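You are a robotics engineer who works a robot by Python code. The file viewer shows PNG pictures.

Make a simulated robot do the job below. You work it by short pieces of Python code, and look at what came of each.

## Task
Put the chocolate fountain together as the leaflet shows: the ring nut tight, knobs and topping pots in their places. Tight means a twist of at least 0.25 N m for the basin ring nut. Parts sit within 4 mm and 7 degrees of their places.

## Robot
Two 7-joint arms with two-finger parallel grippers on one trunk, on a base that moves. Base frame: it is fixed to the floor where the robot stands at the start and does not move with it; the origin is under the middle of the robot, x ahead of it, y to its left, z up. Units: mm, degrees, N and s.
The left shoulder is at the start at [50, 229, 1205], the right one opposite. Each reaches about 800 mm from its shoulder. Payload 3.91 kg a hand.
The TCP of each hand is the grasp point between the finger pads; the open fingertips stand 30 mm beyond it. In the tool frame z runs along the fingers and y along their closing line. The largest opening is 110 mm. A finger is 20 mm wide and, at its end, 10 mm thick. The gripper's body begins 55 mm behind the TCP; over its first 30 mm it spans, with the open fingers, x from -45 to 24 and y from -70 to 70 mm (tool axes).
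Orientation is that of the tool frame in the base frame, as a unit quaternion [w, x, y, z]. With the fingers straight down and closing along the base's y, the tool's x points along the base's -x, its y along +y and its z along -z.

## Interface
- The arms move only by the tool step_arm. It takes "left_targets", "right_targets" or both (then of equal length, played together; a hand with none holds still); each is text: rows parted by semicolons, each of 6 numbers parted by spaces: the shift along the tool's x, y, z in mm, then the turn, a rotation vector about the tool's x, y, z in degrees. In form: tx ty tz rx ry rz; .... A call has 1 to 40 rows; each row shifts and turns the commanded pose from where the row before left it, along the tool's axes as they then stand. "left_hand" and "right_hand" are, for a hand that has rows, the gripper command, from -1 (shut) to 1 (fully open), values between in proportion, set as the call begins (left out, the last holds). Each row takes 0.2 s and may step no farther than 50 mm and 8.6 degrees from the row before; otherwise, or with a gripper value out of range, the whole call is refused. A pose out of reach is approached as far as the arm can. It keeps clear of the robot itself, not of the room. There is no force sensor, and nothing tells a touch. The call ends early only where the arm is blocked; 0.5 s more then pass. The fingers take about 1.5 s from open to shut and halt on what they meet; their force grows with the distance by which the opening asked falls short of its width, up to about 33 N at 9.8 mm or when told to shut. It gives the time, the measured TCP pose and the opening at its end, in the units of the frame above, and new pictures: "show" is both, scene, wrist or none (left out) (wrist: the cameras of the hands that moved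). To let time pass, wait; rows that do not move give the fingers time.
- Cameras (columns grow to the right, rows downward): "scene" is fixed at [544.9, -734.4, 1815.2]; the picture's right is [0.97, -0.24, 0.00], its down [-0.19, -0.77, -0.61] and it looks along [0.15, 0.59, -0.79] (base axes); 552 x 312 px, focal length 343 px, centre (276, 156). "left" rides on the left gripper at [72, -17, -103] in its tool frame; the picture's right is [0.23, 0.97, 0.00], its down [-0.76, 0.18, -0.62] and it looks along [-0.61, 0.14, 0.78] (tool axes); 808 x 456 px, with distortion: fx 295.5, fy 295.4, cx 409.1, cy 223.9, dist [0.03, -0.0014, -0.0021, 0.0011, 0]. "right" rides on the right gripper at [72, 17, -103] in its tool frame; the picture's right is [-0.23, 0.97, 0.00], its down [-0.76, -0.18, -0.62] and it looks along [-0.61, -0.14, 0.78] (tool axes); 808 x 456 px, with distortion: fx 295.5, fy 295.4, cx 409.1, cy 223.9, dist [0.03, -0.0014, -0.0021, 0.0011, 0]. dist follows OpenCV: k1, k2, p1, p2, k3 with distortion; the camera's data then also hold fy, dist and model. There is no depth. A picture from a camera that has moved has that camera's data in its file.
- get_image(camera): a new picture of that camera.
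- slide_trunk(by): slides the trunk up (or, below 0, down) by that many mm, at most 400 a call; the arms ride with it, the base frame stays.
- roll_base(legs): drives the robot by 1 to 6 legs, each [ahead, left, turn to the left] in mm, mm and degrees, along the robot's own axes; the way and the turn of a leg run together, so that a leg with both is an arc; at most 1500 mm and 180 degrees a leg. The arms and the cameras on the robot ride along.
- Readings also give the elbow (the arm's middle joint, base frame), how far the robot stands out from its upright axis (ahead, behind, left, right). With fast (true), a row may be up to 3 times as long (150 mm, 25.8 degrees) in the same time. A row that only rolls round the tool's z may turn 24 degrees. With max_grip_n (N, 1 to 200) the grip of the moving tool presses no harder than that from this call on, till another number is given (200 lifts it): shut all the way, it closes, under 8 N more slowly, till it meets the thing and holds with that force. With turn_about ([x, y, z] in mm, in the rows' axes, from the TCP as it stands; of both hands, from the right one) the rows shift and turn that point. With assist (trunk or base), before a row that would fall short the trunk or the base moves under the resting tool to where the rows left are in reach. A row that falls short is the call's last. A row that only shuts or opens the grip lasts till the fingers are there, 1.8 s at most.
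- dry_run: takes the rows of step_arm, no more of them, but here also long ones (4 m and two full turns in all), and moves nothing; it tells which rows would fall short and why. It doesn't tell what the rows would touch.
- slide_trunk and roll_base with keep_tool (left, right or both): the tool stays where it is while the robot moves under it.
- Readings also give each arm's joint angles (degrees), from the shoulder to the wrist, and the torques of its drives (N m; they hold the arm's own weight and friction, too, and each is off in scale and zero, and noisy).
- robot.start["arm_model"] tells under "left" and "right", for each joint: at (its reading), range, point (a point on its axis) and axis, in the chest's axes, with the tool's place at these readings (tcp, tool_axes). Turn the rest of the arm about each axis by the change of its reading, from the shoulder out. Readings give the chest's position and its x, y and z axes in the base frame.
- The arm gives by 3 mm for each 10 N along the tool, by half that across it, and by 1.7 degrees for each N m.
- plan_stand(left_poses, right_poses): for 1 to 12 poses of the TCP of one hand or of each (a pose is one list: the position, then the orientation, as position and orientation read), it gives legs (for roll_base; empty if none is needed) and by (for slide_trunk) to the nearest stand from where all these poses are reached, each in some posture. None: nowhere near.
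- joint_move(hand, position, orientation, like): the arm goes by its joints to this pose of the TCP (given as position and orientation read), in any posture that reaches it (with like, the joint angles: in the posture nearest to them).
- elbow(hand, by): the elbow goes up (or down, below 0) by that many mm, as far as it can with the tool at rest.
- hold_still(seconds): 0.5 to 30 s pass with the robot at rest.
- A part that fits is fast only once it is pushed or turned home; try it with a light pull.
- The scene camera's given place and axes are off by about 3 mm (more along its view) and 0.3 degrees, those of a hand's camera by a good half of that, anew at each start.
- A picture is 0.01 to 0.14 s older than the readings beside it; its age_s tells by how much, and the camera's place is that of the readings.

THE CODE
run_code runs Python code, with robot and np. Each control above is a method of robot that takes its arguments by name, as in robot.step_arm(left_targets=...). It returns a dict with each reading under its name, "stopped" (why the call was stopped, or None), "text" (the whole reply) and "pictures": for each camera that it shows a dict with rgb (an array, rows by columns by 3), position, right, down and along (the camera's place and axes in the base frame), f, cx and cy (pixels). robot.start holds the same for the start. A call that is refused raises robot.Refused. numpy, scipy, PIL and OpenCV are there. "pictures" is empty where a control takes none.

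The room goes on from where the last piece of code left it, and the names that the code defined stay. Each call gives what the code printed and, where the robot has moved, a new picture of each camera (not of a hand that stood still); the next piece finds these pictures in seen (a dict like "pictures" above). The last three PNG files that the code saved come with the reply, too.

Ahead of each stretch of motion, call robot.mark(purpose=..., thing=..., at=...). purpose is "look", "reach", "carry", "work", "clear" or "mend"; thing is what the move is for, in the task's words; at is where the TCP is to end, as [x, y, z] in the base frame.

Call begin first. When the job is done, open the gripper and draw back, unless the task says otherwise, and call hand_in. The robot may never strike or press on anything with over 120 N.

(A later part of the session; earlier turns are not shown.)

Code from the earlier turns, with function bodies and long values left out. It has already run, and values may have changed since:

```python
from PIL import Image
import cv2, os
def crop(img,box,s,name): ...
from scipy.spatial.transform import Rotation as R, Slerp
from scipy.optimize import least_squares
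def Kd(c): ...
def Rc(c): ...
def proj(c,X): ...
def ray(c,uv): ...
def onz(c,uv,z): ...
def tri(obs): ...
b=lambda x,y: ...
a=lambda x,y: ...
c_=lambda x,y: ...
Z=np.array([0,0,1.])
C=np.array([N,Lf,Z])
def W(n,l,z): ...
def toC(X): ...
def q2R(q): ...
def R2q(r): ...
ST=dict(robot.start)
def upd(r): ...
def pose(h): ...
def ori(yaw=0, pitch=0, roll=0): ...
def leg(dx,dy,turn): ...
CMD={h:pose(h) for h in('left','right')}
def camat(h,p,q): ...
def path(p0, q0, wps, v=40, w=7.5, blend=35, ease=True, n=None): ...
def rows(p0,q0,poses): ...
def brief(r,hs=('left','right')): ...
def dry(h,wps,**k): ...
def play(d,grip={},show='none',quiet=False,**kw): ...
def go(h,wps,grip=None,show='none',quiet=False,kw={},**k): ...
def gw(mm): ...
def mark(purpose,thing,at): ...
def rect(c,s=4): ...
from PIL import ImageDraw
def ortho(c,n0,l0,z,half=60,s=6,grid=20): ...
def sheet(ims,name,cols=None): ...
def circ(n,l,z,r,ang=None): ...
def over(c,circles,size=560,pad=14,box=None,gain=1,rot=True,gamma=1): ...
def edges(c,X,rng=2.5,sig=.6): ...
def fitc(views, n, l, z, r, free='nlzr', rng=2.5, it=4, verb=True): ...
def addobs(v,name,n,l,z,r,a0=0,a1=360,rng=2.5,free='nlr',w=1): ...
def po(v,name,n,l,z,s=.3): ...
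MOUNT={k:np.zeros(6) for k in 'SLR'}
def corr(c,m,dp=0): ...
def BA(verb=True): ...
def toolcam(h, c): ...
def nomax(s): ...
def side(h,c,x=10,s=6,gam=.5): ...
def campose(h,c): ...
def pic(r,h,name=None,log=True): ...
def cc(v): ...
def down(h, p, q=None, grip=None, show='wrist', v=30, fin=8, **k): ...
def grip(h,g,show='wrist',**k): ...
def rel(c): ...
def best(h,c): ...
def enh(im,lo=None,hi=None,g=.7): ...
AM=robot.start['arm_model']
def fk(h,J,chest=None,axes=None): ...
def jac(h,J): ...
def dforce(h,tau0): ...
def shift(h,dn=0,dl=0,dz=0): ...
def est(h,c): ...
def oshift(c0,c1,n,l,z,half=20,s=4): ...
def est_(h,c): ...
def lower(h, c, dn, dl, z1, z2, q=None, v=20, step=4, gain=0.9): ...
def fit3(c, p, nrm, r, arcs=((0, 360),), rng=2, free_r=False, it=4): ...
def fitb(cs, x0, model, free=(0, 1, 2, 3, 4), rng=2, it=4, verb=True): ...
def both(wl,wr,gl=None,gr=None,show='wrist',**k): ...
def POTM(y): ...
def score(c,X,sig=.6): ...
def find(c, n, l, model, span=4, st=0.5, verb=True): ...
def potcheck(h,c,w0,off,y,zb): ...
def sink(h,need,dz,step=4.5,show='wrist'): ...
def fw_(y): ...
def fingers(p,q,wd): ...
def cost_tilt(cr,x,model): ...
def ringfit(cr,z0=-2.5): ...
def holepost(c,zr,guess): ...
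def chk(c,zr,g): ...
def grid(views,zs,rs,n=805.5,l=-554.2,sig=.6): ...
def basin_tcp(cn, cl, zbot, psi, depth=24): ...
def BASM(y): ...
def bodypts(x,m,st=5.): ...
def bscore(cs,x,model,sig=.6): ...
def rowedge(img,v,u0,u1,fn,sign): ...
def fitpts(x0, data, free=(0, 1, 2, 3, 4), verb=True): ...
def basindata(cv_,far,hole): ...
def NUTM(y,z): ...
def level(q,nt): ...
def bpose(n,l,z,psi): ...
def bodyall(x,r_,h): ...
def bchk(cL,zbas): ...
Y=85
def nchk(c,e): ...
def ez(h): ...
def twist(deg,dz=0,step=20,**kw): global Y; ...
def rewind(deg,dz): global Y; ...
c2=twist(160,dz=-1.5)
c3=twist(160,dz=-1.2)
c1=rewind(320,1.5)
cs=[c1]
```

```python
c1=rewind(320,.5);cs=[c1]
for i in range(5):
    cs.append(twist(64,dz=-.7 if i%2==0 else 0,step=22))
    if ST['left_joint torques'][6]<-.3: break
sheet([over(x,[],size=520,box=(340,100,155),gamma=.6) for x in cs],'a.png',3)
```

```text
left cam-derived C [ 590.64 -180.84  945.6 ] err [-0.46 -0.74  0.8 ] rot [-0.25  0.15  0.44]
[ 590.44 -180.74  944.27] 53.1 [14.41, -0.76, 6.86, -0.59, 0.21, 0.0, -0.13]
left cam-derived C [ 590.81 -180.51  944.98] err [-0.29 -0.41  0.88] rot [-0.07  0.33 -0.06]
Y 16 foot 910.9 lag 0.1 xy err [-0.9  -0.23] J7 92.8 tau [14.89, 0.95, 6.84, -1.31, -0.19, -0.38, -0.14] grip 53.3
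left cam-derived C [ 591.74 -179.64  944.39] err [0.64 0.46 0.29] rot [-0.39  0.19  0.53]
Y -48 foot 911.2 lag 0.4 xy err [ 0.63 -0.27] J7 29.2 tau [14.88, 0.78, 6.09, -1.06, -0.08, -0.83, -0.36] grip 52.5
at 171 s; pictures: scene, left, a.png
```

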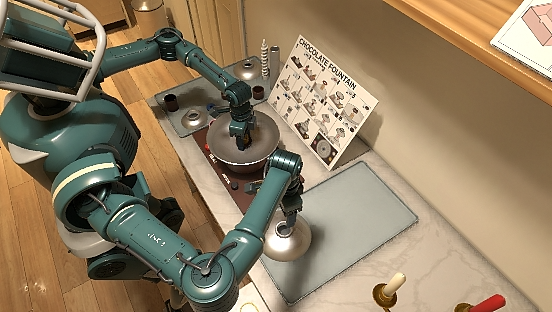

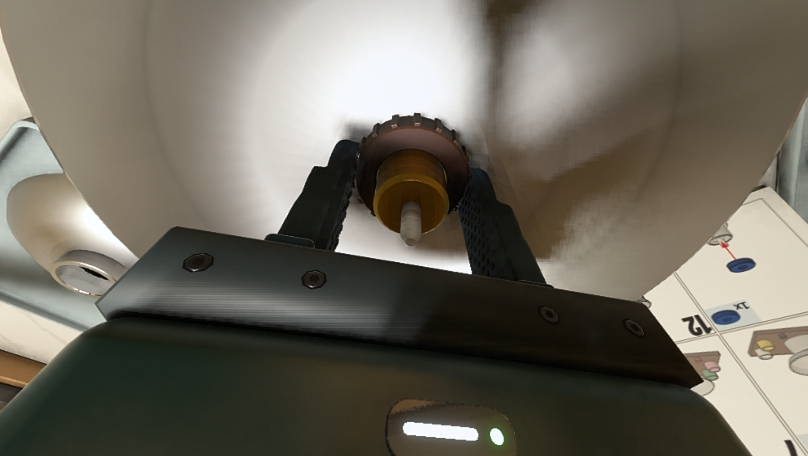

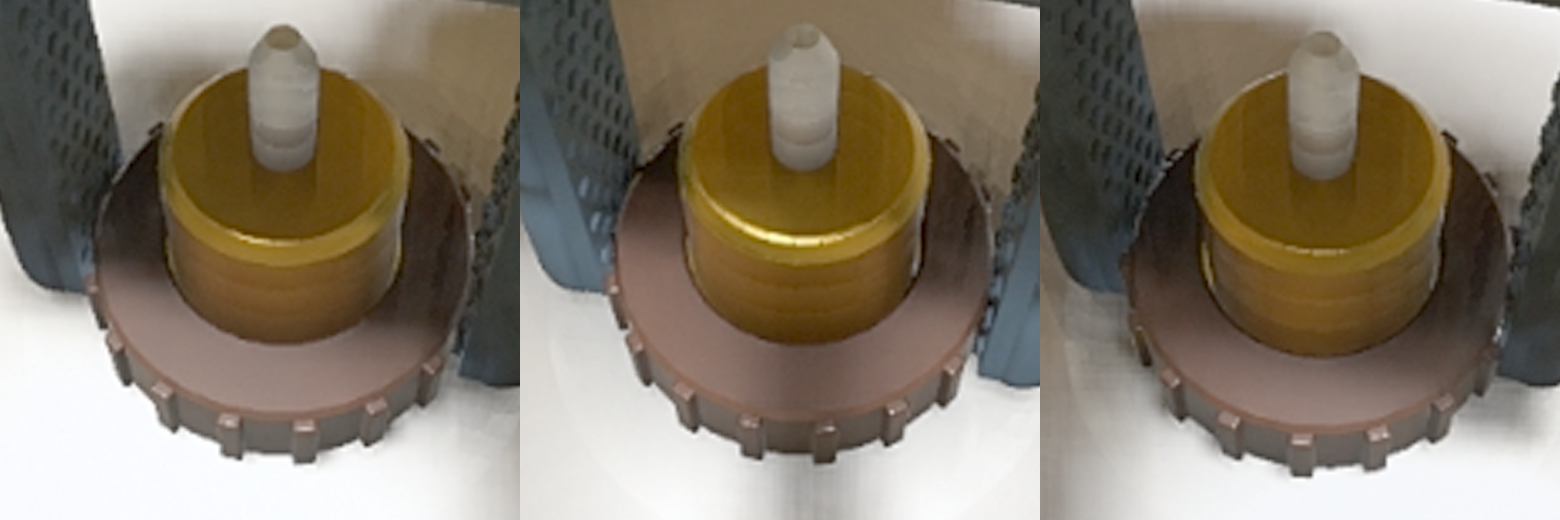

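```python
cs=[cs[-1]]
for i in range(4):
    cs.append(twist(6,max_grip_n=24))
    if ST['left_joint torques'][6]<-.62: break
sheet([over(x,[],size=520,box=(340,100,155),gamma=.6) for x in cs],'a.png',3)
```

```text
left cam-derived C [ 592.16 -180.08  943.74] err [ 1.06  0.02 -0.36] rot [-0.37  0.17  0.81]
Y -54 foot 911.0 lag 0.2 xy err [ 0.58 -0.47] J7 23.5 tau [14.44, 0.52, 6.11, -0.83, -0.24, -0.94, -0.54] grip 52.0
left cam-derived C [ 590.51 -180.26  943.72] err [-0.59 -0.16 -0.38] rot [-0.33  0.22  1.02]
Y -60 foot 910.7 lag -0.1 xy err [-0.02 -0.6 ] J7 17.7 tau [14.6, 0.44, 6.24, -0.6, -0.38, -0.92, -0.61] grip 52.0
left cam-derived C [ 591.43 -180.36  944.66] err [ 0.33 -0.26  0.56] rot [-0.25  0.26  1.51]
Y -66 foot 911.2 lag 0.4 xy err [ 0.25 -0.67] J7 12.1 tau [15.07, 0.57, 5.78, -0.31, -0.41, -0.83, -0.6] grip 52.0
left cam-derived C [ 591.41 -179.41  944.05] err [ 0.31  0.69 -0.05] rot [-0.09  0.07  1.15]
Y -72 foot 911.0 lag 0.2 xy err [-0.06  0.08] J7 5.9 tau [14.83, 0.24, 6.86, -0.1, -0.06, -0.06, -0.67] grip 52.6
at 173 s; pictures: scene, left, a.png
```

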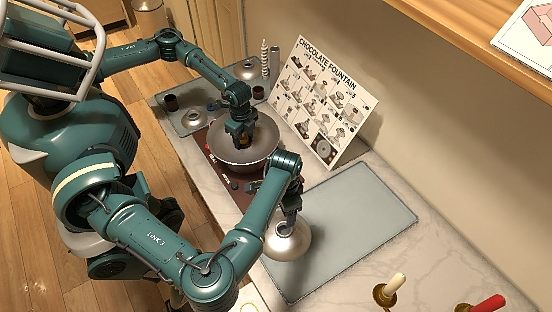

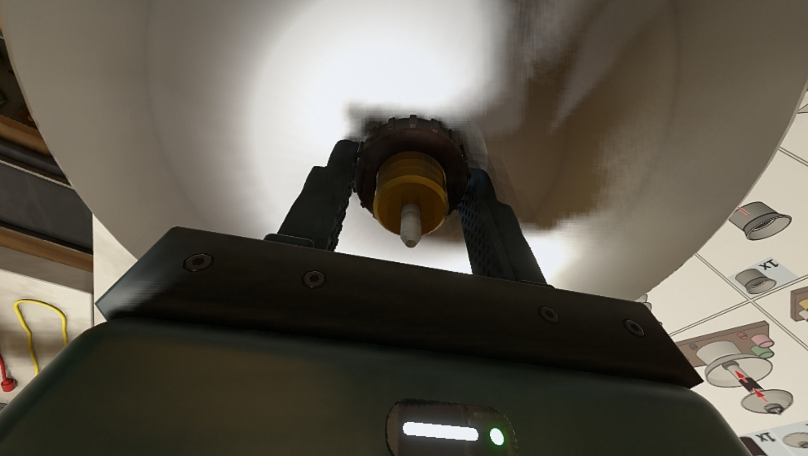

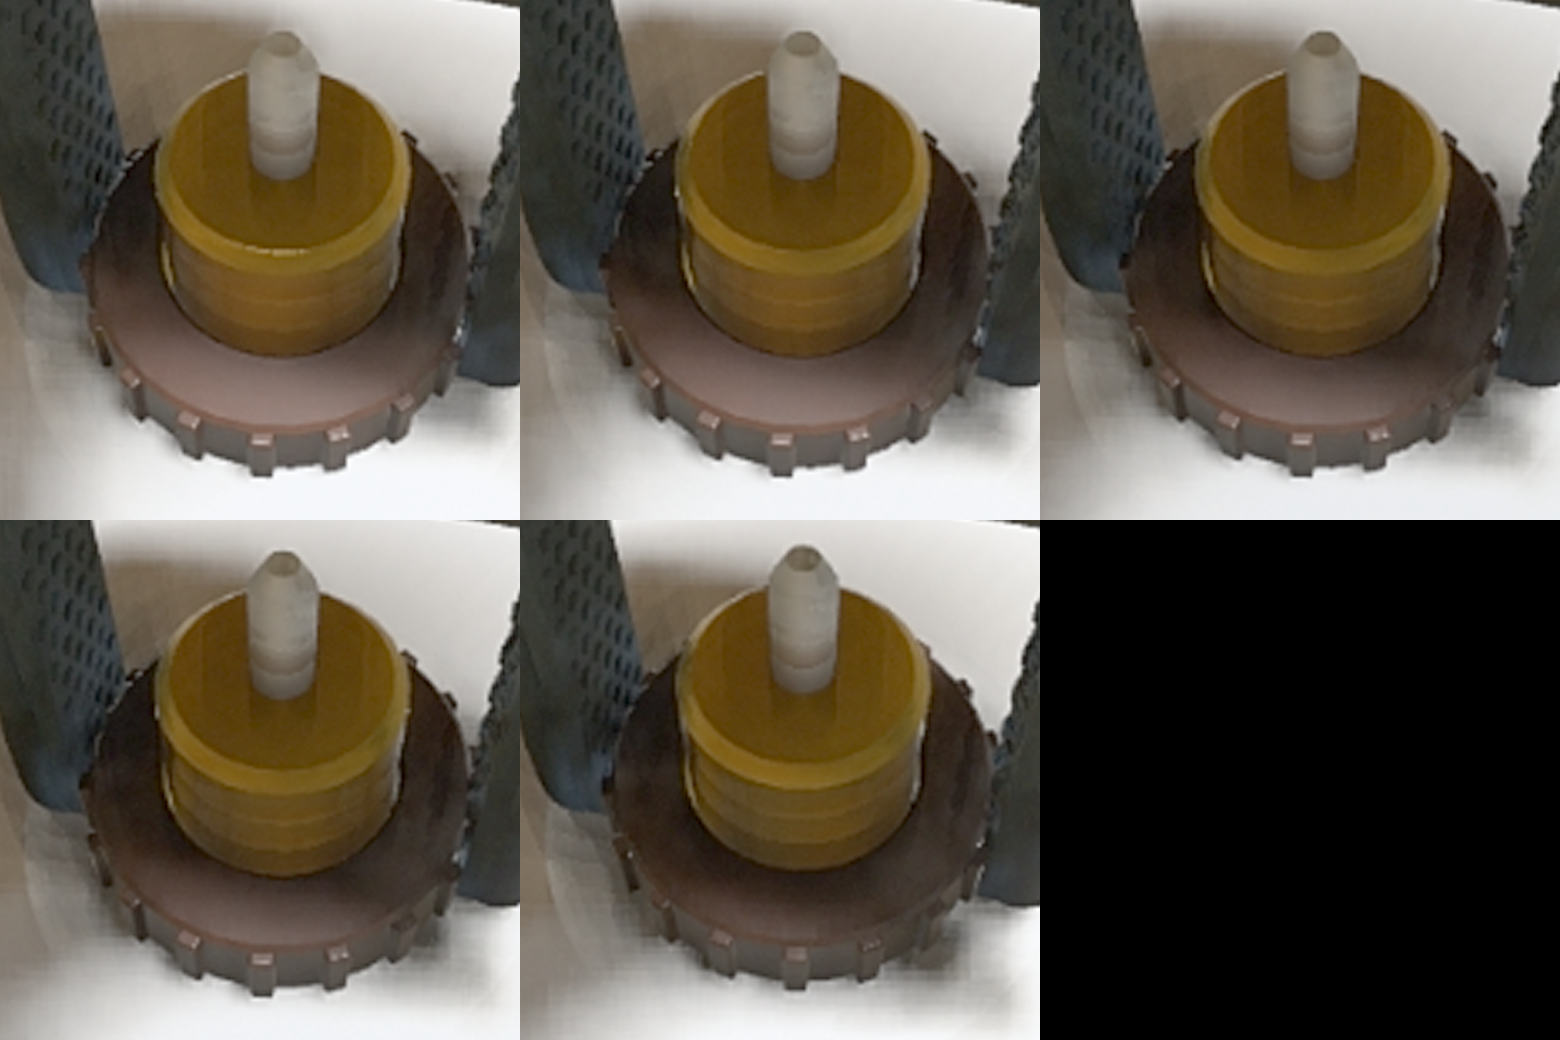

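```python
sN=corr(seen['scene'],MOUNT['S'])
print('plate shift',oshift(cc('S0'),sN,480,-360,837,22,2),oshift(cc('S0'),sN,700,-365,837,22,2))
for uv in[(383,0),(552,92),(470,45)]:
    print(uv,[toC(onz(sN,uv,z)).round().tolist() for z in(1250,1350,1450)])
for uv in[(402,165),(480,245),(545,305)]: print('wall foot',toC(onz(sN,uv,817)))
def crop2(cv_,box,s): 
    im=Image.fromarray(cv_['rgb']).crop(box);return im.resize((im.width*s,im.height*s),Image.LANCZOS)
sheet([crop2(sN,(352,0,552,140),4),crop2(cc('R19'),(668,0,808,200),5),crop2(cc('L19'),(420,170,660,330),4),crop2(cc('L6'),(620,200,808,400),4)],'a.png',2)
```

```text
plate shift (np.float32(-0.18100634), np.float32(1.4341148), 0.8796050699555824) (np.float32(-0.08745439), np.float32(-2.104639), 0.9390020627794781)
(383, 0) [[1134.0, -170.0, 1250.0], [982.0, -294.0, 1350.0], [830.0, -418.0, 1450.0]]
(552, 92) [[1175.0, -708.0, 1250.0], [1015.0, -737.0, 1350.0], [856.0, -766.0, 1450.0]]
(470, 45) [[1167.0, -477.0, 1250.0], [1009.0, -546.0, 1350.0], [851.0, -616.0, 1450.0]]
wall foot [1046.53 -510.75  817.  ]
wall foot [1025.84 -856.8   817.  ]
wall foot [ 1028.93 -1065.26   817.  ]
at 173 s; pictures: a.png
```

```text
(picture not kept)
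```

```python
c2_=cc('R2');s0=cc('S0')
Xa,res=tri([(c2_,(780.9,153.5)),(s0,(263.7,38.8)),(cc('R0'),(750.3,324))]);print(toC(Xa),res)
Xt,res=tri([(c2_,(691.5,163.5)),(s0,(274.3,48.3))]);print(toC(Xt),res)
def elev(cv_,n,l,z0,z1,half=35,s=4):
    # view flattened on the upright plane through (n,l) facing the camera
    d=toC(cv_['position'])[:2]-[n,l];d/=np.linalg.norm(d);t=np.array([-d[1],d[0]])
    uu,zz=np.meshgrid(np.arange(-half,half,1/s),np.arange(z1,z0,-1/s))
    X=np.stack([n+uu*t[0],l+uu*t[1],zz],-1).reshape(-1,3)@C
    m=proj(cv_,X).reshape(*uu.shape,2).astype(np.float32);im=Image.fromarray(cv2.remap(cv_['rgb'],m[...,0],m[...,1],cv2.INTER_CUBIC));dr=ImageDraw.Draw(im,'RGBA')
    for g in np.arange(np.ceil(z0/10)*10,z1,10): dr.line([(0,(z1-g)*s),(im.width,(z1-g)*s)],fill=(0,255,255,60));dr.text((1,(z1-g)*s),'%d'%g,fill='blue')
    for g in np.arange(-(half//10)*10,half,10): dr.line([((g+half)*s,0),((g+half)*s,im.height)],fill=(255,0,0,90) if g==0 else (0,255,255,60))
    return im
A_=toC(Xa);T_=toC(Xt)
sheet([elev(cc(v),A_[0],A_[1],810,1040) for v in('R2','R0','L19','R19')]+[elev(cc(v),T_[0],T_[1],810,1040) for v in('R2','L6','R19')],'a.png')
```

```text
[ 883.91  156.74 1016.93] [array([ 2.64, -0.87]), array([0.25, 0.16]), array([0.38, 0.65])]
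[ 883.17   80.13 1019.34] [array([-0.17,  0.  ]), array([-0.03, -0.01])]
at 173 s; pictures: a.png
```

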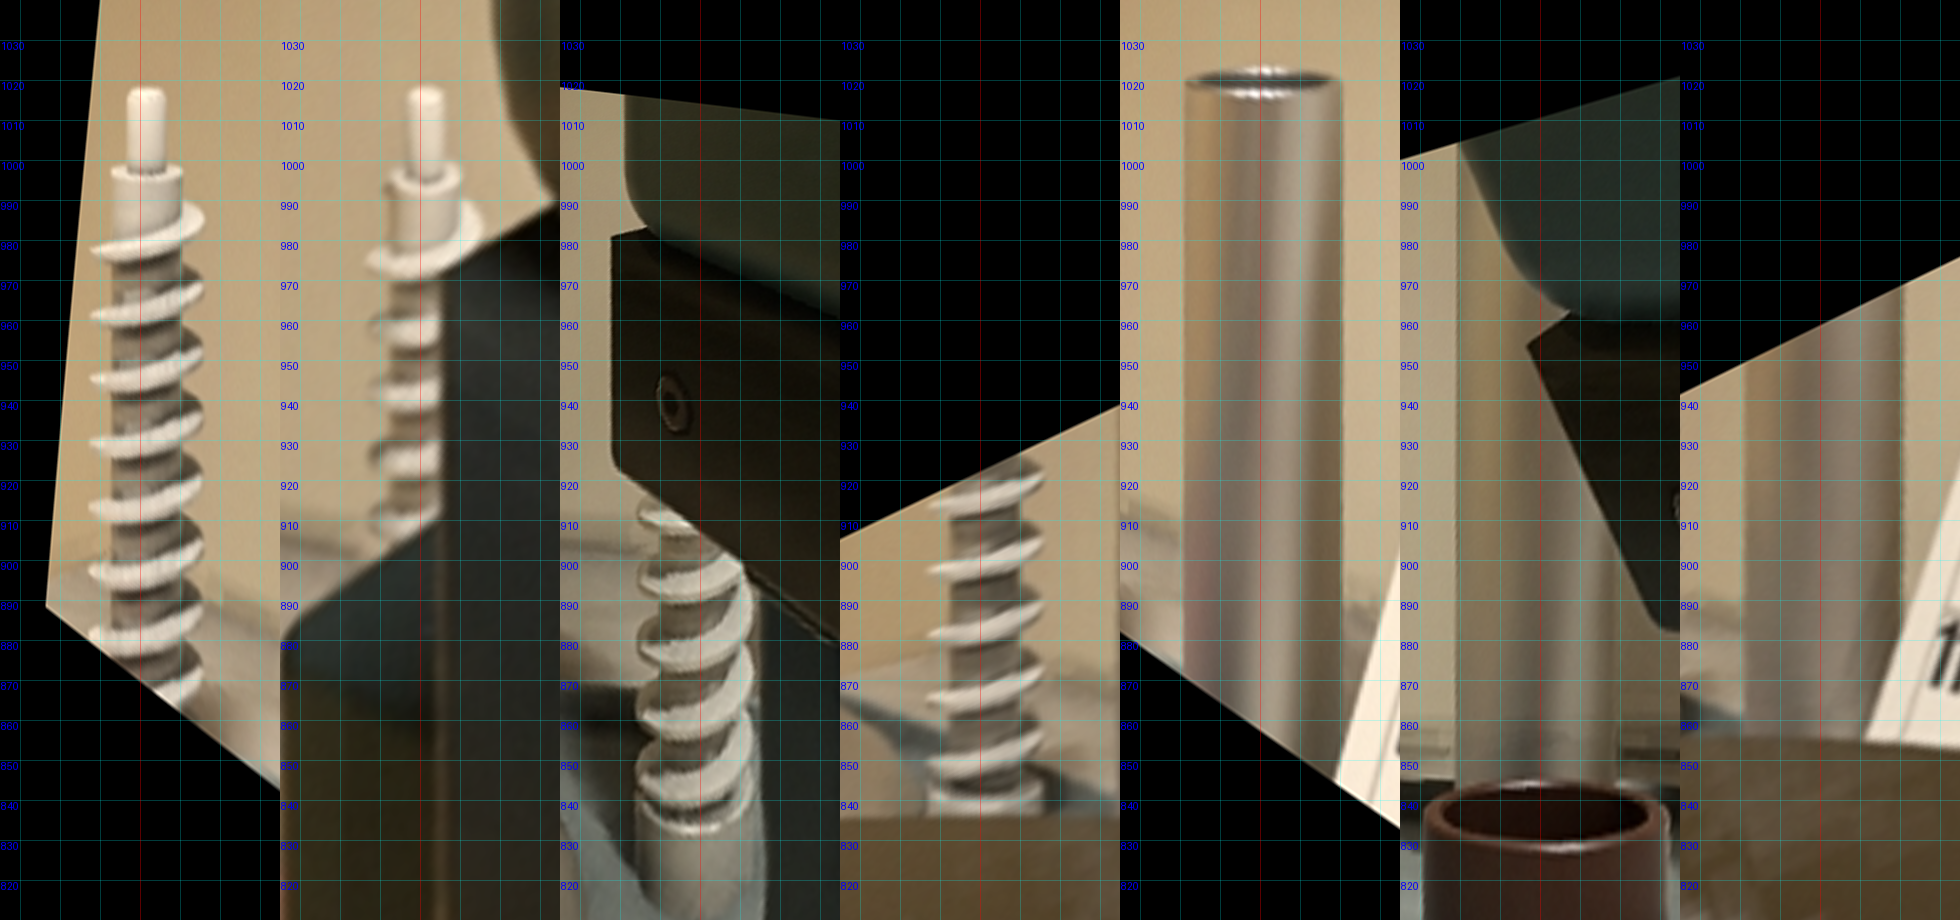

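```python
qa=ori(-12,35,180)
def dryseq(h,wps):
    ps=[];p0,q0=CMD[h];cur=(p0,q0)
    for p,q in wps:
        q=cur[1] if q is None else q
        ps+=path(cur[0],cur[1],[(p,q)],v=400,w=60,ease=False);cur=(p,q)
    print(len(ps),robot.dry_run(**{h+'_targets':rows(p0,q0,ps)})['text'])
pre=[(shift('left',dz=80),None),(W(720,100,1060),ori(-12,25,130)),(W(850,165,1030),qa)]
dryseq('left',pre+[(W(886,157,970),qa),(W(880,157,1000),qa),(W(720,30,1135),ori(-30,35,180)),(W(590,-180,1125),ori(-35,35,180)),(W(590,-180,1095),None),(W(560,-160,1170),None),
 (W(850,75,1060),ori(5,35,180)),(W(883.5,80,995),None),(W(870,80,1030),None),(W(700,-40,1300),ori(-25,35,180)),(W(590,-180,1330),ori(-35,35,180)),(W(590,-180,1097),None)])
```

```text
16 left hand would fall short: row 5, 6 (row 5: joint 7 at its end (1 is at the shoulder); short by 58.0 mm and 0.0 degrees; another posture of the arm reaches the last pose; with assist the robot looks for a place from which the rows are in reach)
at 173 s; pictures: scene
```

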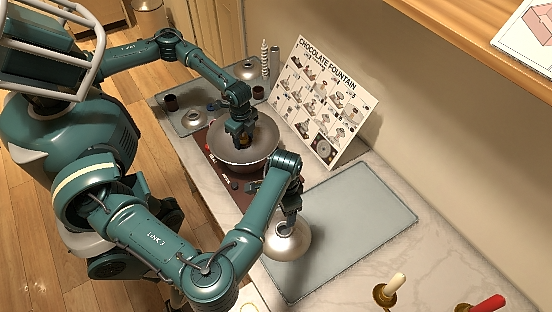

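```python
def ik(h,p,q,J0,w=None,chest=None):
    lo,hi=np.array(AM[h]['range']).T;J0=np.array(J0,float);w=np.array([1,1,1,1,.5,.5,.2]) if w is None else w
    def f(J):
        tcp,T,_,_=fk(h,J,chest);return np.r_[tcp-p,(R.from_matrix(T)*q.inv()).as_rotvec()*300,(J-J0)*w*.02]
    s=least_squares(f,np.clip(J0,lo+.01,hi-.01),bounds=(lo,hi));return s.x,np.linalg.norm(s.fun[:6])
def follow(h,wps,J=None,chest=None,start=None):
    J=np.array(ST[h+'_joint angles']) if J is None else J;cur=CMD[h] if start is None else start
    for p,q in wps:
        q=cur[1] if q is None else q;worst=0
        for pp,qq in path(cur[0],cur[1],[(p,q)],v=60,w=15,ease=False):
            J,er=ik(h,pp,qq,J,chest=chest);worst=max(worst,er)
        pts=fk(h,J,chest)[2];print(toC(p).round(),J.round(),'err %.1f'%worst,'elbow',toC(pts[3]).round());cur=(p,q)
    return J
for ya,pt in((-12,35),(0,35),(0,40)):
    qa=ori(ya,pt,180);print(ya,pt)
    follow('left',[(shift('left',dz=80),None),(W(720,100,1060),ori(ya,25,130)),(W(850,165,1030),qa),(W(886,157,970),qa),(W(590,-180,1125),ori(-20,pt,180)),(W(883.5,80,995),ori(5,pt,180)),(W(590,-180,1330),ori(-20,pt,180))])
```

```text
-12 35
[ 591. -180. 1024.] [ 93.  11. -90.  85.  92. -91.   5.] err 0.0 elbow [ 504.  108. 1208.]
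[ 720.  100. 1060.] [ 94.  52. -89.  93.  79. -73. -97.] err 0.0 elbow [ 411.  309. 1208.]
[ 850.  165. 1030.] [  92.   41.  -97.   56.   90.  -52. -172.] err 1.1 elbow [ 452.  261. 1202.]
[886. 157. 970.] [  87.   33.  -99.   46.   90.  -44. -172.] err 19.9 elbow [ 472.  226. 1175.]
[ 590. -180. 1125.] [ 107.   20.  -91.  110.   73.  -79. -103.] err 0.0 elbow [ 484.  158. 1281.]
[884.  80. 995.] [  89.   22.  -99.   43.   76.  -53. -144.] err 0.0 elbow [ 494.  171. 1185.]
[ 590. -180. 1330.] [ 125.   15.  -79.   86.   94.  -92. -122.] err 0.0 elbow [ 444.  133. 1374.]
0 35
[ 591. -180. 1024.] [ 93.  11. -90.  85.  92. -91.   5.] err 0.0 elbow [ 504.  108. 1208.]
[ 720.  100. 1060.] [ 94.  50. -89.  94.  75. -77. -82.] err 0.0 elbow [ 418.  302. 1211.]
[ 850.  165. 1030.] [  89.   40.  -90.   58.   75.  -57. -154.] err 0.0 elbow [ 455.  257. 1191.]
[886. 157. 970.] [  84.   28.  -91.   38.   80.  -49. -164.] err 0.0 elbow [ 482.  201. 1162.]
[ 590. -180. 1125.] [ 101.   20.  -85.  110.   69.  -85. -105.] err 0.0 elbow [ 492.  157. 1252.]
[884.  80. 995.] [  86.   23.  -91.   43.   70.  -56. -145.] err 0.0 elbow [ 493.  172. 1173.]
[ 590. -180. 1330.] [ 121.   13.  -73.   86.   89.  -97. -122.] err 0.0 elbow [ 457.  127. 1356.]
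0 40
[ 591. -180. 1024.] [ 93.  11. -90.  85.  92. -91.   5.] err 0.0 elbow [ 504.  108. 1208.]
[ 720.  100. 1060.] [ 94.  50. -89.  94.  75. -77. -82.] err 0.0 elbow [ 418.  302. 1211.]
[ 850.  165. 1030.] [  89.   43.  -91.   64.   70.  -52. -149.] err 0.0 elbow [ 446.  269. 1188.]
[886. 157. 970.] [  83.   32.  -92.   45.   75.  -44. -157.] err 0.0 elbow [ 473.  220. 1159.]
[ 590. -180. 1125.] [ 100.   20.  -86.  114.   63.  -84. -102.] err 0.0 elbow [ 491.  161. 1248.]
[884.  80. 995.] [  85.   26.  -92.   50.   63.  -52. -138.] err 0.0 elbow [ 487.  188. 1170.]
[ 590. -180. 1330.] [ 120.   15.  -72.   91.   85.  -95. -119.] err 0.0 elbow [ 458.  136. 1353.]
at 173 s; pictures: none, as the robot has not moved
```

```python
mark('clear','ring nut',W(591,-180,1030))
r=grip('left',gw(64),show='none',quiet=True,max_grip_n=200)
qa=ori(0,38,180);ga=W(886,157,976);prea=ga-qa.apply([0,0,75])
wps=[(shift('left',dz=85),ori(-80)),(W(700,90,1065),ori(0,22,135)),(prea,qa)]
dryseq('left',wps+[(ga,None),(ga+[0,0,30],None),(W(590,-180,1130),ori(-20,38,180))])
mark('reach','auger',ga)
r=go('left',wps,show='wrist',w=8.3,v=45,blend=50);c=pic(r,'left','L28');e=est('left',c)
sheet([elev(c,886,157,810,1040),elev(c,883.5,80,810,1040),over(c,[(886,157,1017.5,4.7),(886,157,997,8.8),(886,157,821,14.3),(883.5,80,1020,19.8)],size=920,pad=20)],'a.png')
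```

```text
7 every row is in reach
left C [ 839.46  158.75 1032.5 ] err [-0.37  1.75 -2.6 ] rot [ 0.03 -0.23  0.15] grip 63.6 J [90.8, 43.2, -95.7, 66.6, 72.2, -52.1, -146.0]
t 177.7 chest [ 134.  -140.8 1204.1] stopped None
left cam-derived C [ 840.77  157.63 1034.14] err [ 0.94  0.63 -0.96] rot [ 0.   -0.29  0.13]
est [ 840.03  157.77 1033.42] err [ 0.2   0.77 -1.68] fk-cam [-0.92 -0.7  -0.51]
at 178 s; pictures: scene, left
```

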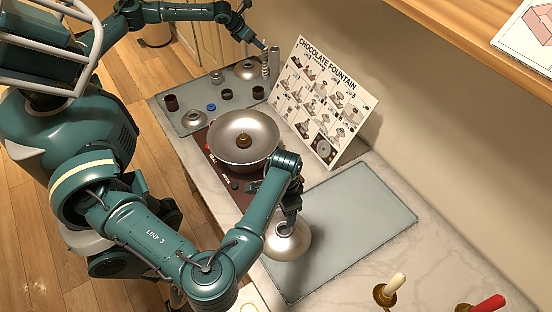

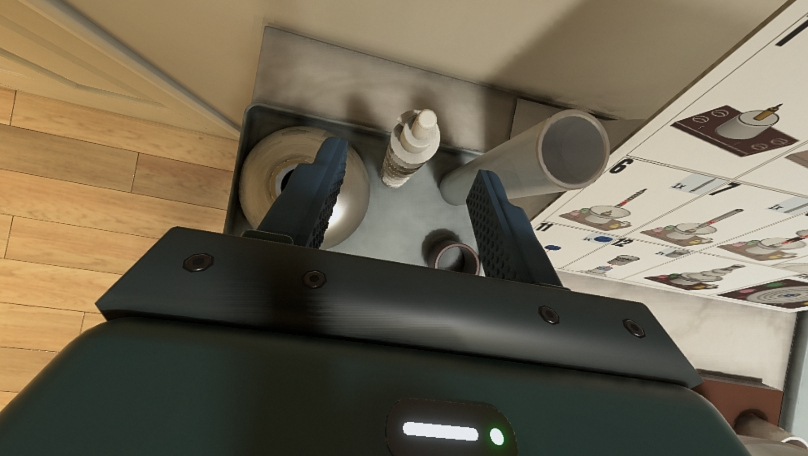

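```python
wa,pa=find(c,886,157,[(4.4,1017.5,0,360),(8.8,997,-100,100),(14.3,821,110,250)],span=5)
wt,pt=find(c,883.5,80,[(19.8,1020,0,360),(16.8,1020,0,360)],span=5)
f1=fitc([c],wt[0],wt[1],1020,19.8,'nlr',rng=1.2);f2=fitc([c],wt[0],wt[1],1020,16.8,'nlr',rng=1.2)
sheet([over(c,pa,size=800,pad=20,rot=False),over(c,[f1,f2,(wt[0],wt[1],821,19.8)],size=800,pad=10,rot=False)],'a.png')
```

```text
found [885.67 155.11] score 4.8
  found [886.06  79.06] score 4.8
  fit n 886.4 l 78.7 z 1020.0 r 19.68 res [(87, 0.14)]
  fit n 885.9 l 79.2 z 1020.0 r 17.01 res [(85, 0.08)]
at 178 s; pictures: a.png
```

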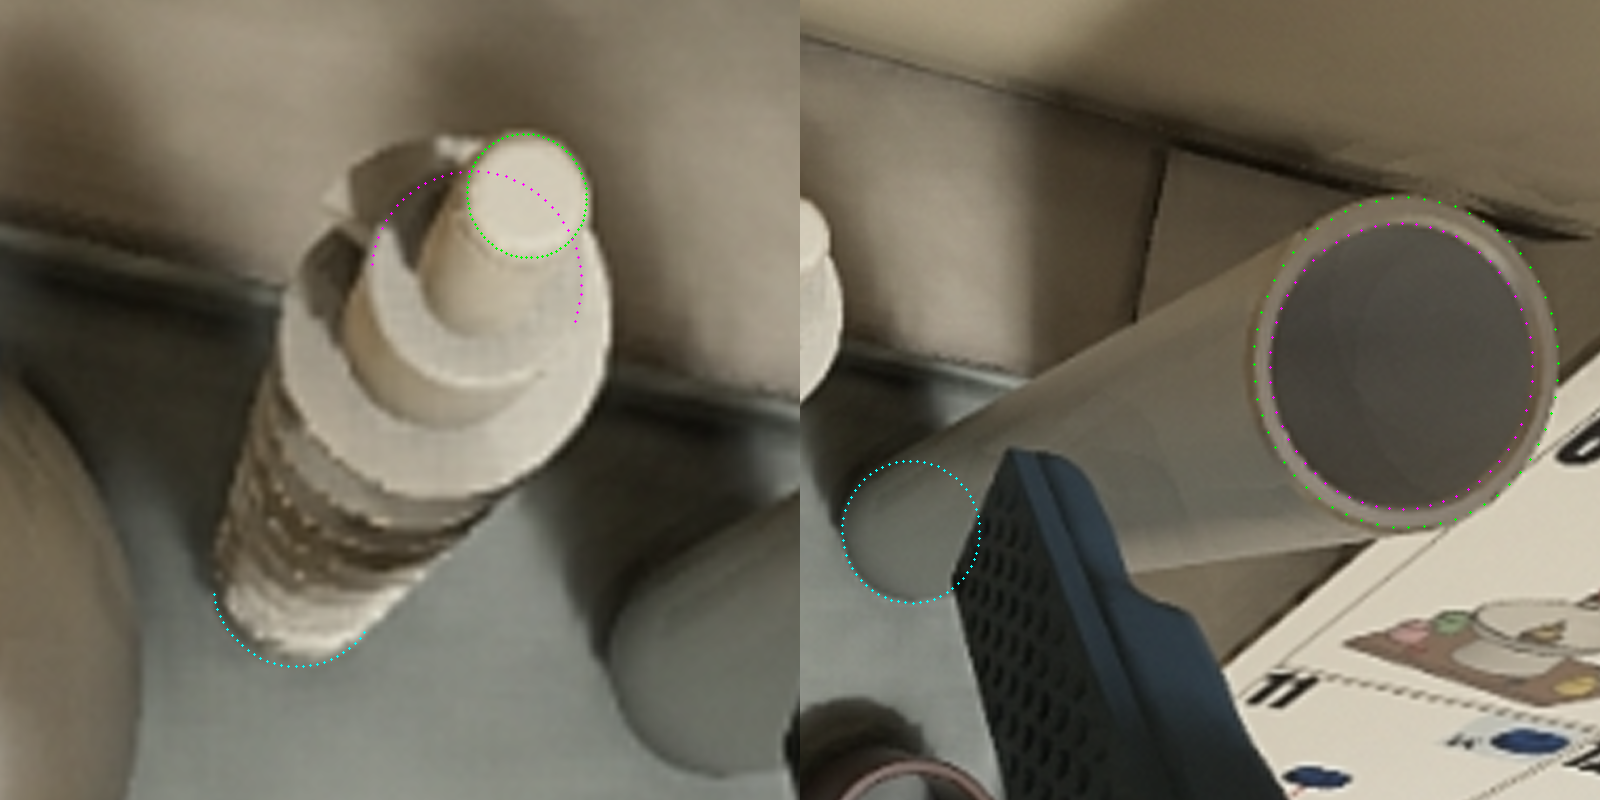

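```python
err=c['tp']-CMD['left'][0];ga=W(wa[0],wa[1],976)-np.r_[err[:2],0]*.8+[0,0,1]
r=down('left',ga,grip=gw(52),v=20);c=pic(r,'left','L29');e=est('left',c)
wa,pa=find(c,885.7,155.1,[(4.6,1017.5,0,360),(8.8,997,-100,100)],span=4)
print('offset',wa-toC(c['tp'])[:2])
sheet([over(c,pa+[(wa[0],wa[1],821,14.3)],size=800,pad=40,rot=False)],'a.png')
```

```text
left C [883.54 155.55 976.2 ] err [-1.37  0.94 -0.8 ] rot [-0.11  0.01 -0.02] grip 51.8 J [83.3, 31.5, -93.1, 44.3, 77.0, -45.2, -157.6]
t 179.5 chest [ 133.82 -140.73 1204.1 ] stopped None
left cam-derived C [883.37 155.03 976.16] err [-1.55  0.42 -0.84] rot [-0.1  -0.16  0.14]
est [883.32 155.14 976.19] err [-1.59  0.53 -0.81] fk-cam [-0.3  -0.19  0.04]
  found [884.18 154.05] score 5.2
offset [ 0.82 -0.98]
at 179 s; pictures: scene, left, a.png
```

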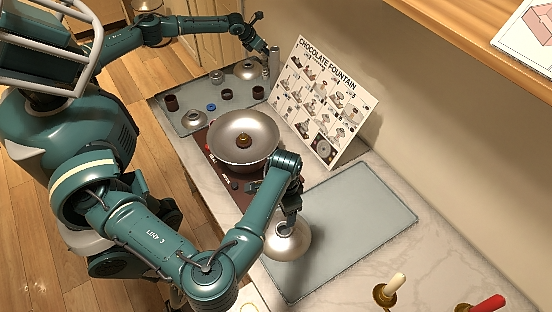

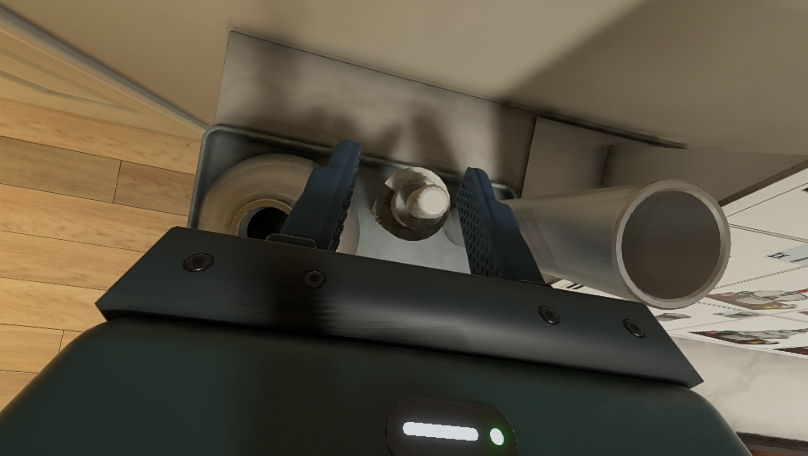

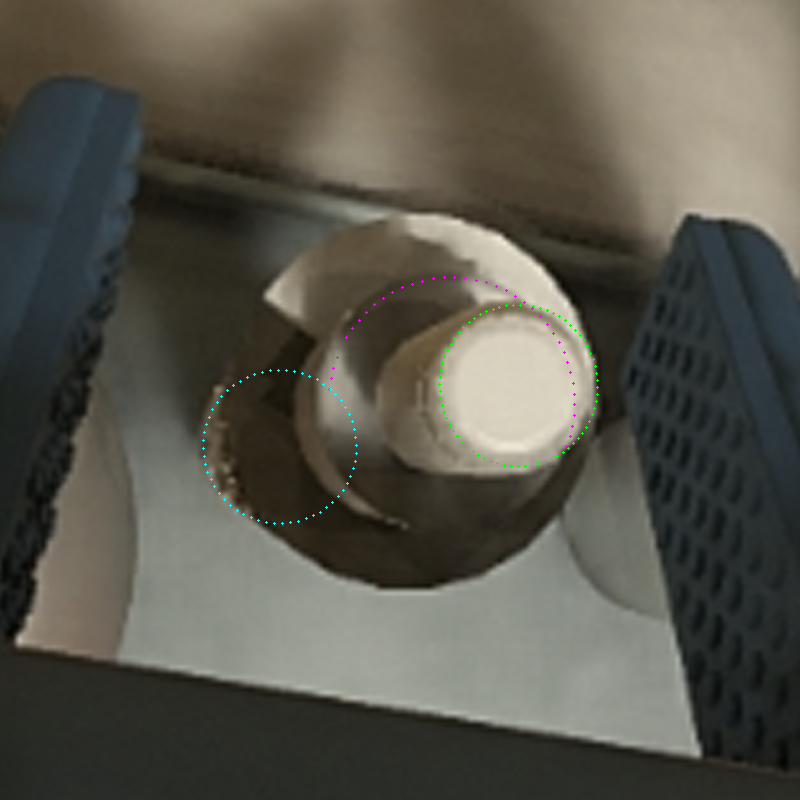

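```python
c29=c
r=grip('left',-1,max_grip_n=25);c30=pic(r,'left','L30',log=False);e=est('left',c30);zau=821.2-e[2]
mark('carry','auger',W(590,-180,1101))
r=down('left',shift('left',-8,0,40),v=20);c=pic(r,'left','L31',log=False);e=est('left',c)
sheet([over(x,[],size=600,box=(355,150,110),rot=False,gamma=.7) for x in(c29,c30,c)],'a.png')
```

```text
left C [883.54 155.55 976.2 ] err [-1.37  0.94 -0.8 ] rot [-0.11  0.01 -0.02] grip 27.6 J [83.3, 31.5, -93.1, 44.3, 76.9, -45.1, -157.5]
t 180.6 chest [ 133.91 -140.77 1204.  ] stopped None
left cam-derived C [883.34 154.95 976.16] err [-1.57  0.34 -0.84] rot [-0.1  -0.16  0.13]
est [883.44 155.14 976.22] err [-1.47  0.53 -0.78] fk-cam [ 0.11 -0.04  0.15]
left C [ 874.71  155.12 1016.5 ] err [-2.2   0.51 -0.5 ] rot [-0.11  0.01 -0.02] grip 27.5 J [87.1, 34.7, -92.3, 50.6, 75.6, -49.9, -155.0]
t 181.9 chest [ 134.13 -140.74 1204.  ] stopped None
left cam-derived C [ 876.63  155.47 1017.96] err [-0.28  0.86  0.96] rot [-0.12 -0.1   0.12]
est [ 875.78  154.89 1016.92] err [-1.13  0.28 -0.08] fk-cam [-0.63 -1.39 -1.64]
at 182 s; pictures: scene, left, a.png
```

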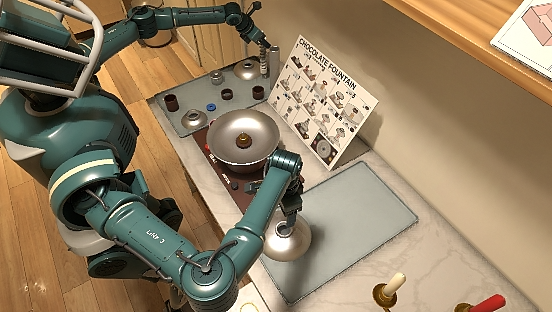

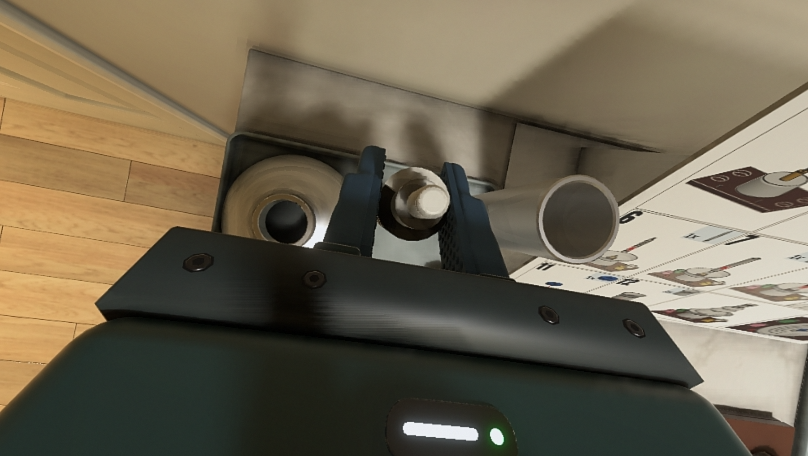

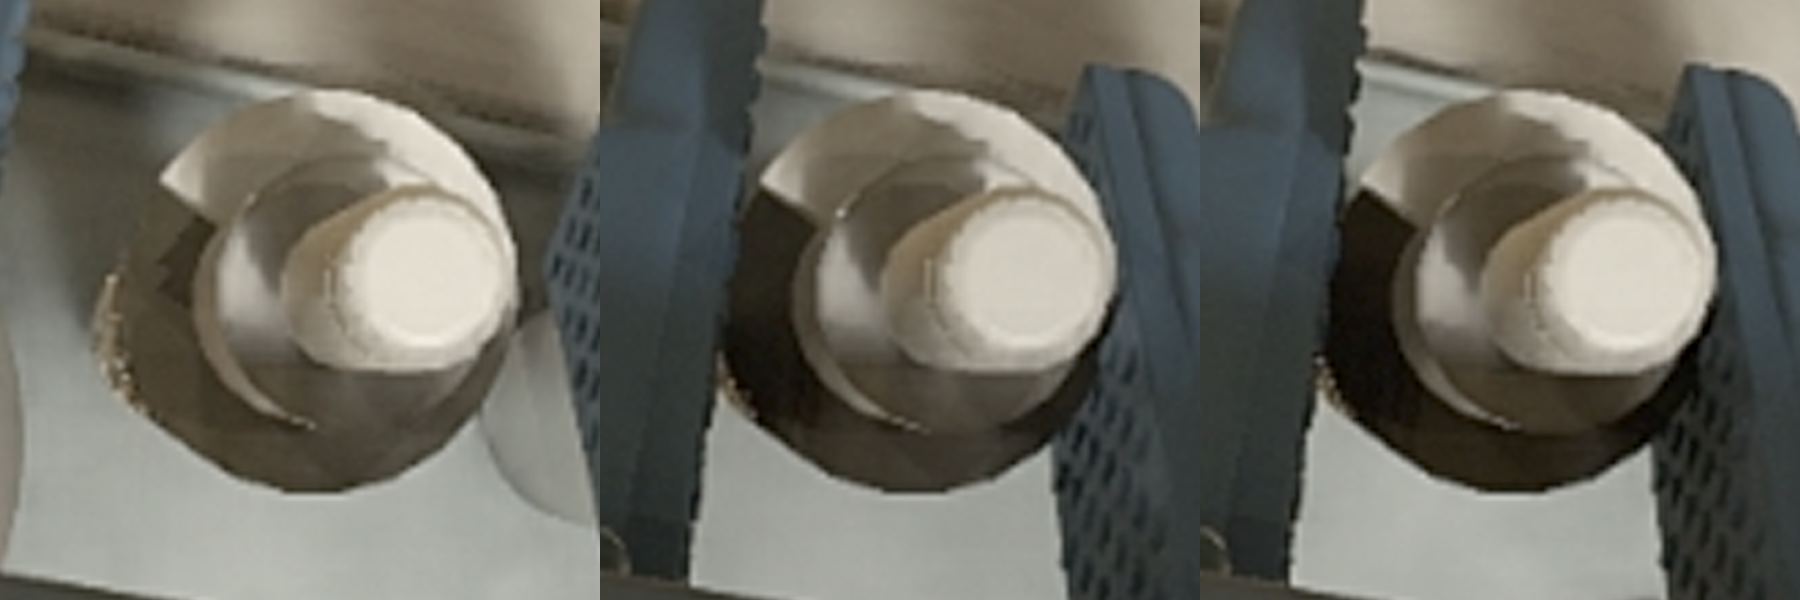

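```python
RELA=c29['tq'].inv().apply(W(wa[0],wa[1],821.2)-c29['tp']);UPA=c29['tq'].inv().apply(Z)
qa2=ori(-20,38,180)
wps=[(W(800,135,1110),None),(W(630,-120,1145),qa2),(W(590.4,-179.2,1129),qa2)]
r=go('left',wps,show='wrist',blend=60,v=40);c=pic(r,'left','L32');e=est('left',c)
foot=toC(c['tp']+c['tq'].apply(RELA));print('foot',foot,'lean',np.degrees(toC(c['tq'].apply(UPA))[:2]))
wb,pb=find(c,590.6,-180.2,[(122,951.5,-110,70)],span=5,st=1)
fb=fitc([(c,-110,70)],wb[0],wb[1],951.5,122,'nlz',rng=2)
sheet([over(c,[fb],size=900,pad=10,rot=False,gamma=.8),over(c,[(wb[0],wb[1],921.5,27),(wb[0],wb[1],909.5,28.3),(foot[0],foot[1],foot[2],14.3)],size=900,pad=25,rot=False,gamma=.7)],'a.png')
```

```text
left C [ 589.74 -179.77 1130.5 ] err [-0.66 -0.57  1.5 ] rot [-0.32  0.04  0.06] grip 27.5 J [106.6, 20.4, -92.2, 112.8, 68.4, -78.4, -100.3]
t 185.2 chest [ 133.09 -141.01 1202.3 ] stopped None
left cam-derived C [ 590.28 -179.34 1131.12] err [-0.12 -0.14  2.12] rot [-0.35  0.02  0.19]
est [ 589.69 -180.09 1130.09] err [-0.71 -0.89  1.09] fk-cam [-1.23 -1.8  -2.48]
foot [ 590.35 -181.09  976.17] lean [0.14 0.2 ]
  found [ 593.41 -182.6 ] score 5.1
  fit n 592.0 l -180.9 z 956.0 r 122.00 res [(44, 0.09)]
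at 185 s; pictures: scene, left, a.png
```

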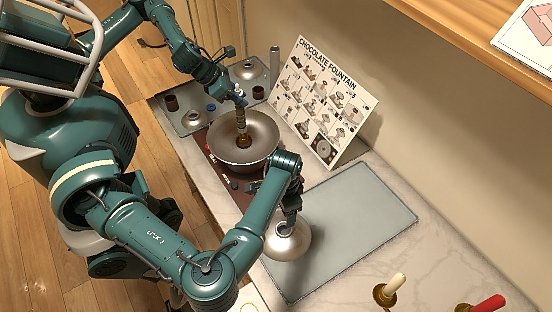

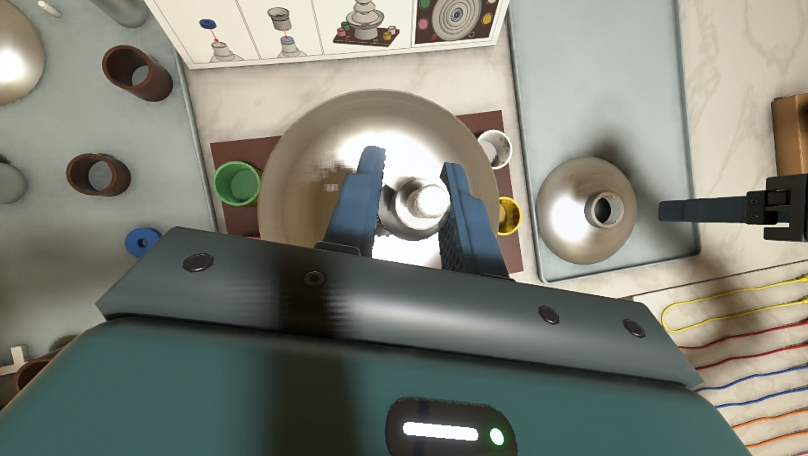

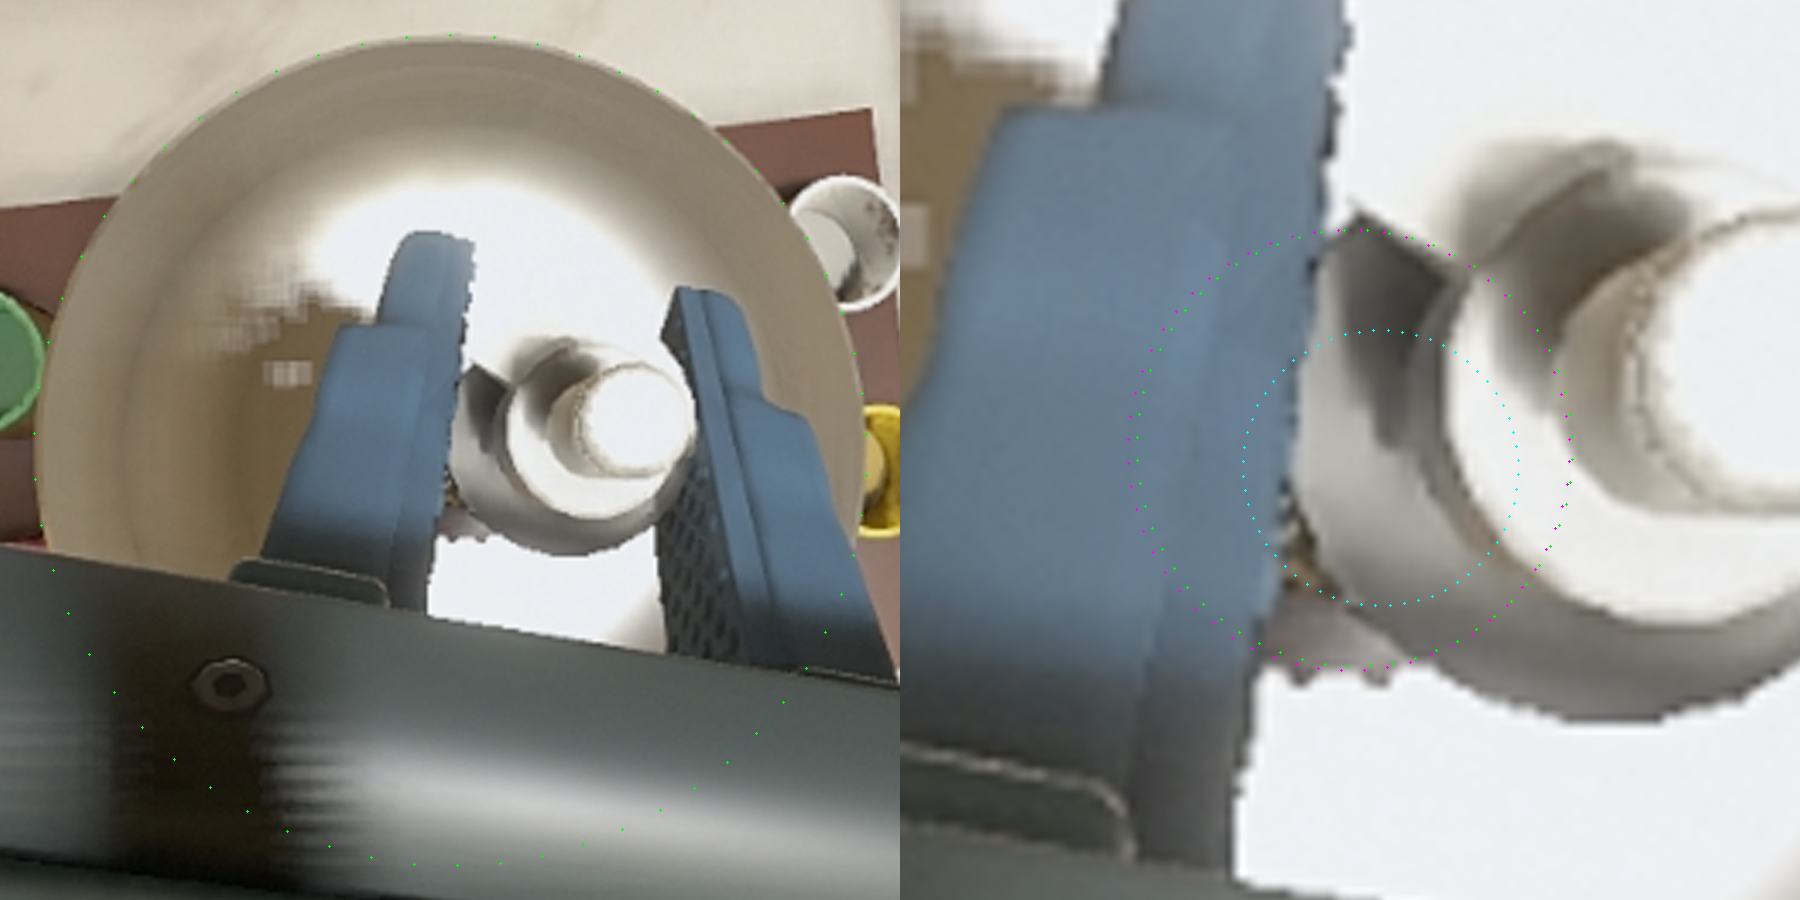

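```python
sN=corr(seen['scene'],MOUNT['S'])
g_,_=find(c,650,-19,[(26,874,-20,200),(23,874,-20,200)],span=4);w_,_=find(c,649.3,-342.6,[(26,874,-200,0),(23,874,-200,0)],span=4);y_,_=find(c,559.3,-342.5,[(26,874,-180,0),(23,874,-180,0)],span=4)
print('shift by pots',g_-[650.05,-19],w_-[649.2,-342.6],y_-[559.3,-342.3])
sheet([elev(sN,590.5,-180.2,900,1140,45,4),elev(cc('S0'),590.5,-180.2,900,1140,45,4)],'a.png')
```

```text
found [653.65 -16.49] score 6.3
  found [ 651.76 -344.04] score 7.4
  found [ 560.97 -344.16] score 7.7
shift by pots [3.6  2.51] [ 2.56 -1.44] [ 1.67 -1.86]
at 185 s; pictures: a.png
```

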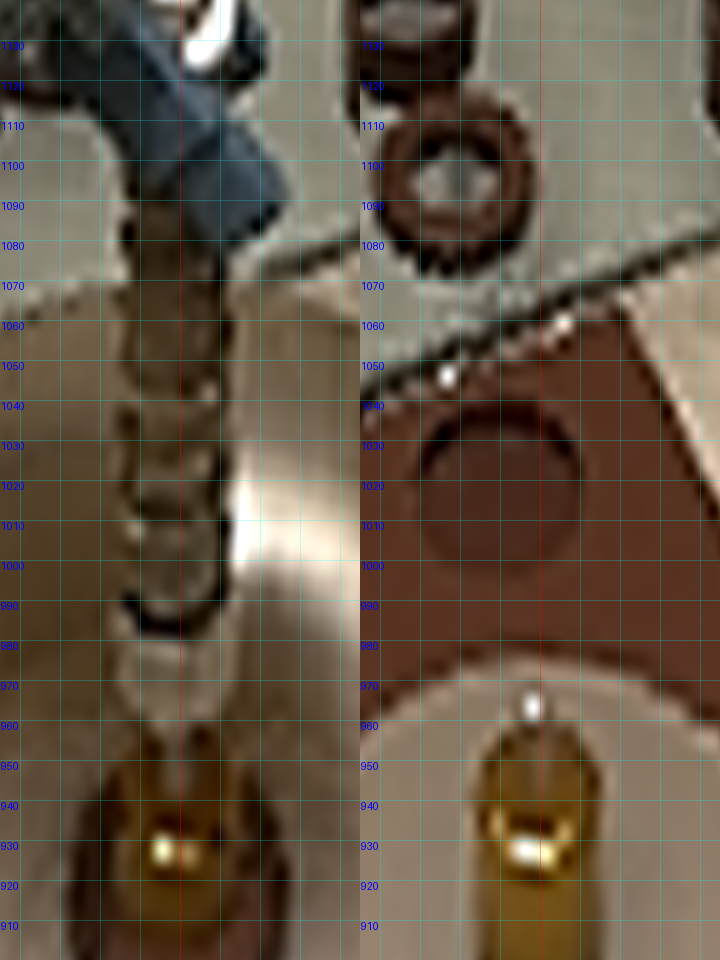

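```python
c,e=sink('left',(1.2,.6),17,step=4);print('foot',e[2]+zau)
sheet([over(x,[],size=600,box=(355,150,110),rot=False,gamma=.7) for x in(cc('L32'),c)],'a.png')
```

```text
left C [ 591.42 -179.19 1112.3 ] err [-0.18 -0.59  0.3 ] rot [-0.32  0.04  0.06] grip 27.5 J [104.8, 20.6, -93.7, 113.5, 65.8, -77.3, -99.3]
t 186.6 chest [ 133.11 -141.23 1202.3 ] stopped None
left cam-derived C [ 591.47 -178.65 1111.32] err [-0.13 -0.05 -0.68] rot [-0.35 -0.06 -0.01]
est [ 591.06 -179.45 1111.51] err [-0.54 -0.85 -0.49] fk-cam [-1.19 -1.84 -0.4 ]
hand pushes: F [-1.28  1.26 -0.57] M [-0.16 -0.44  0.05]
foot 956.4946424289092
at 187 s; pictures: scene, left, a.png
```

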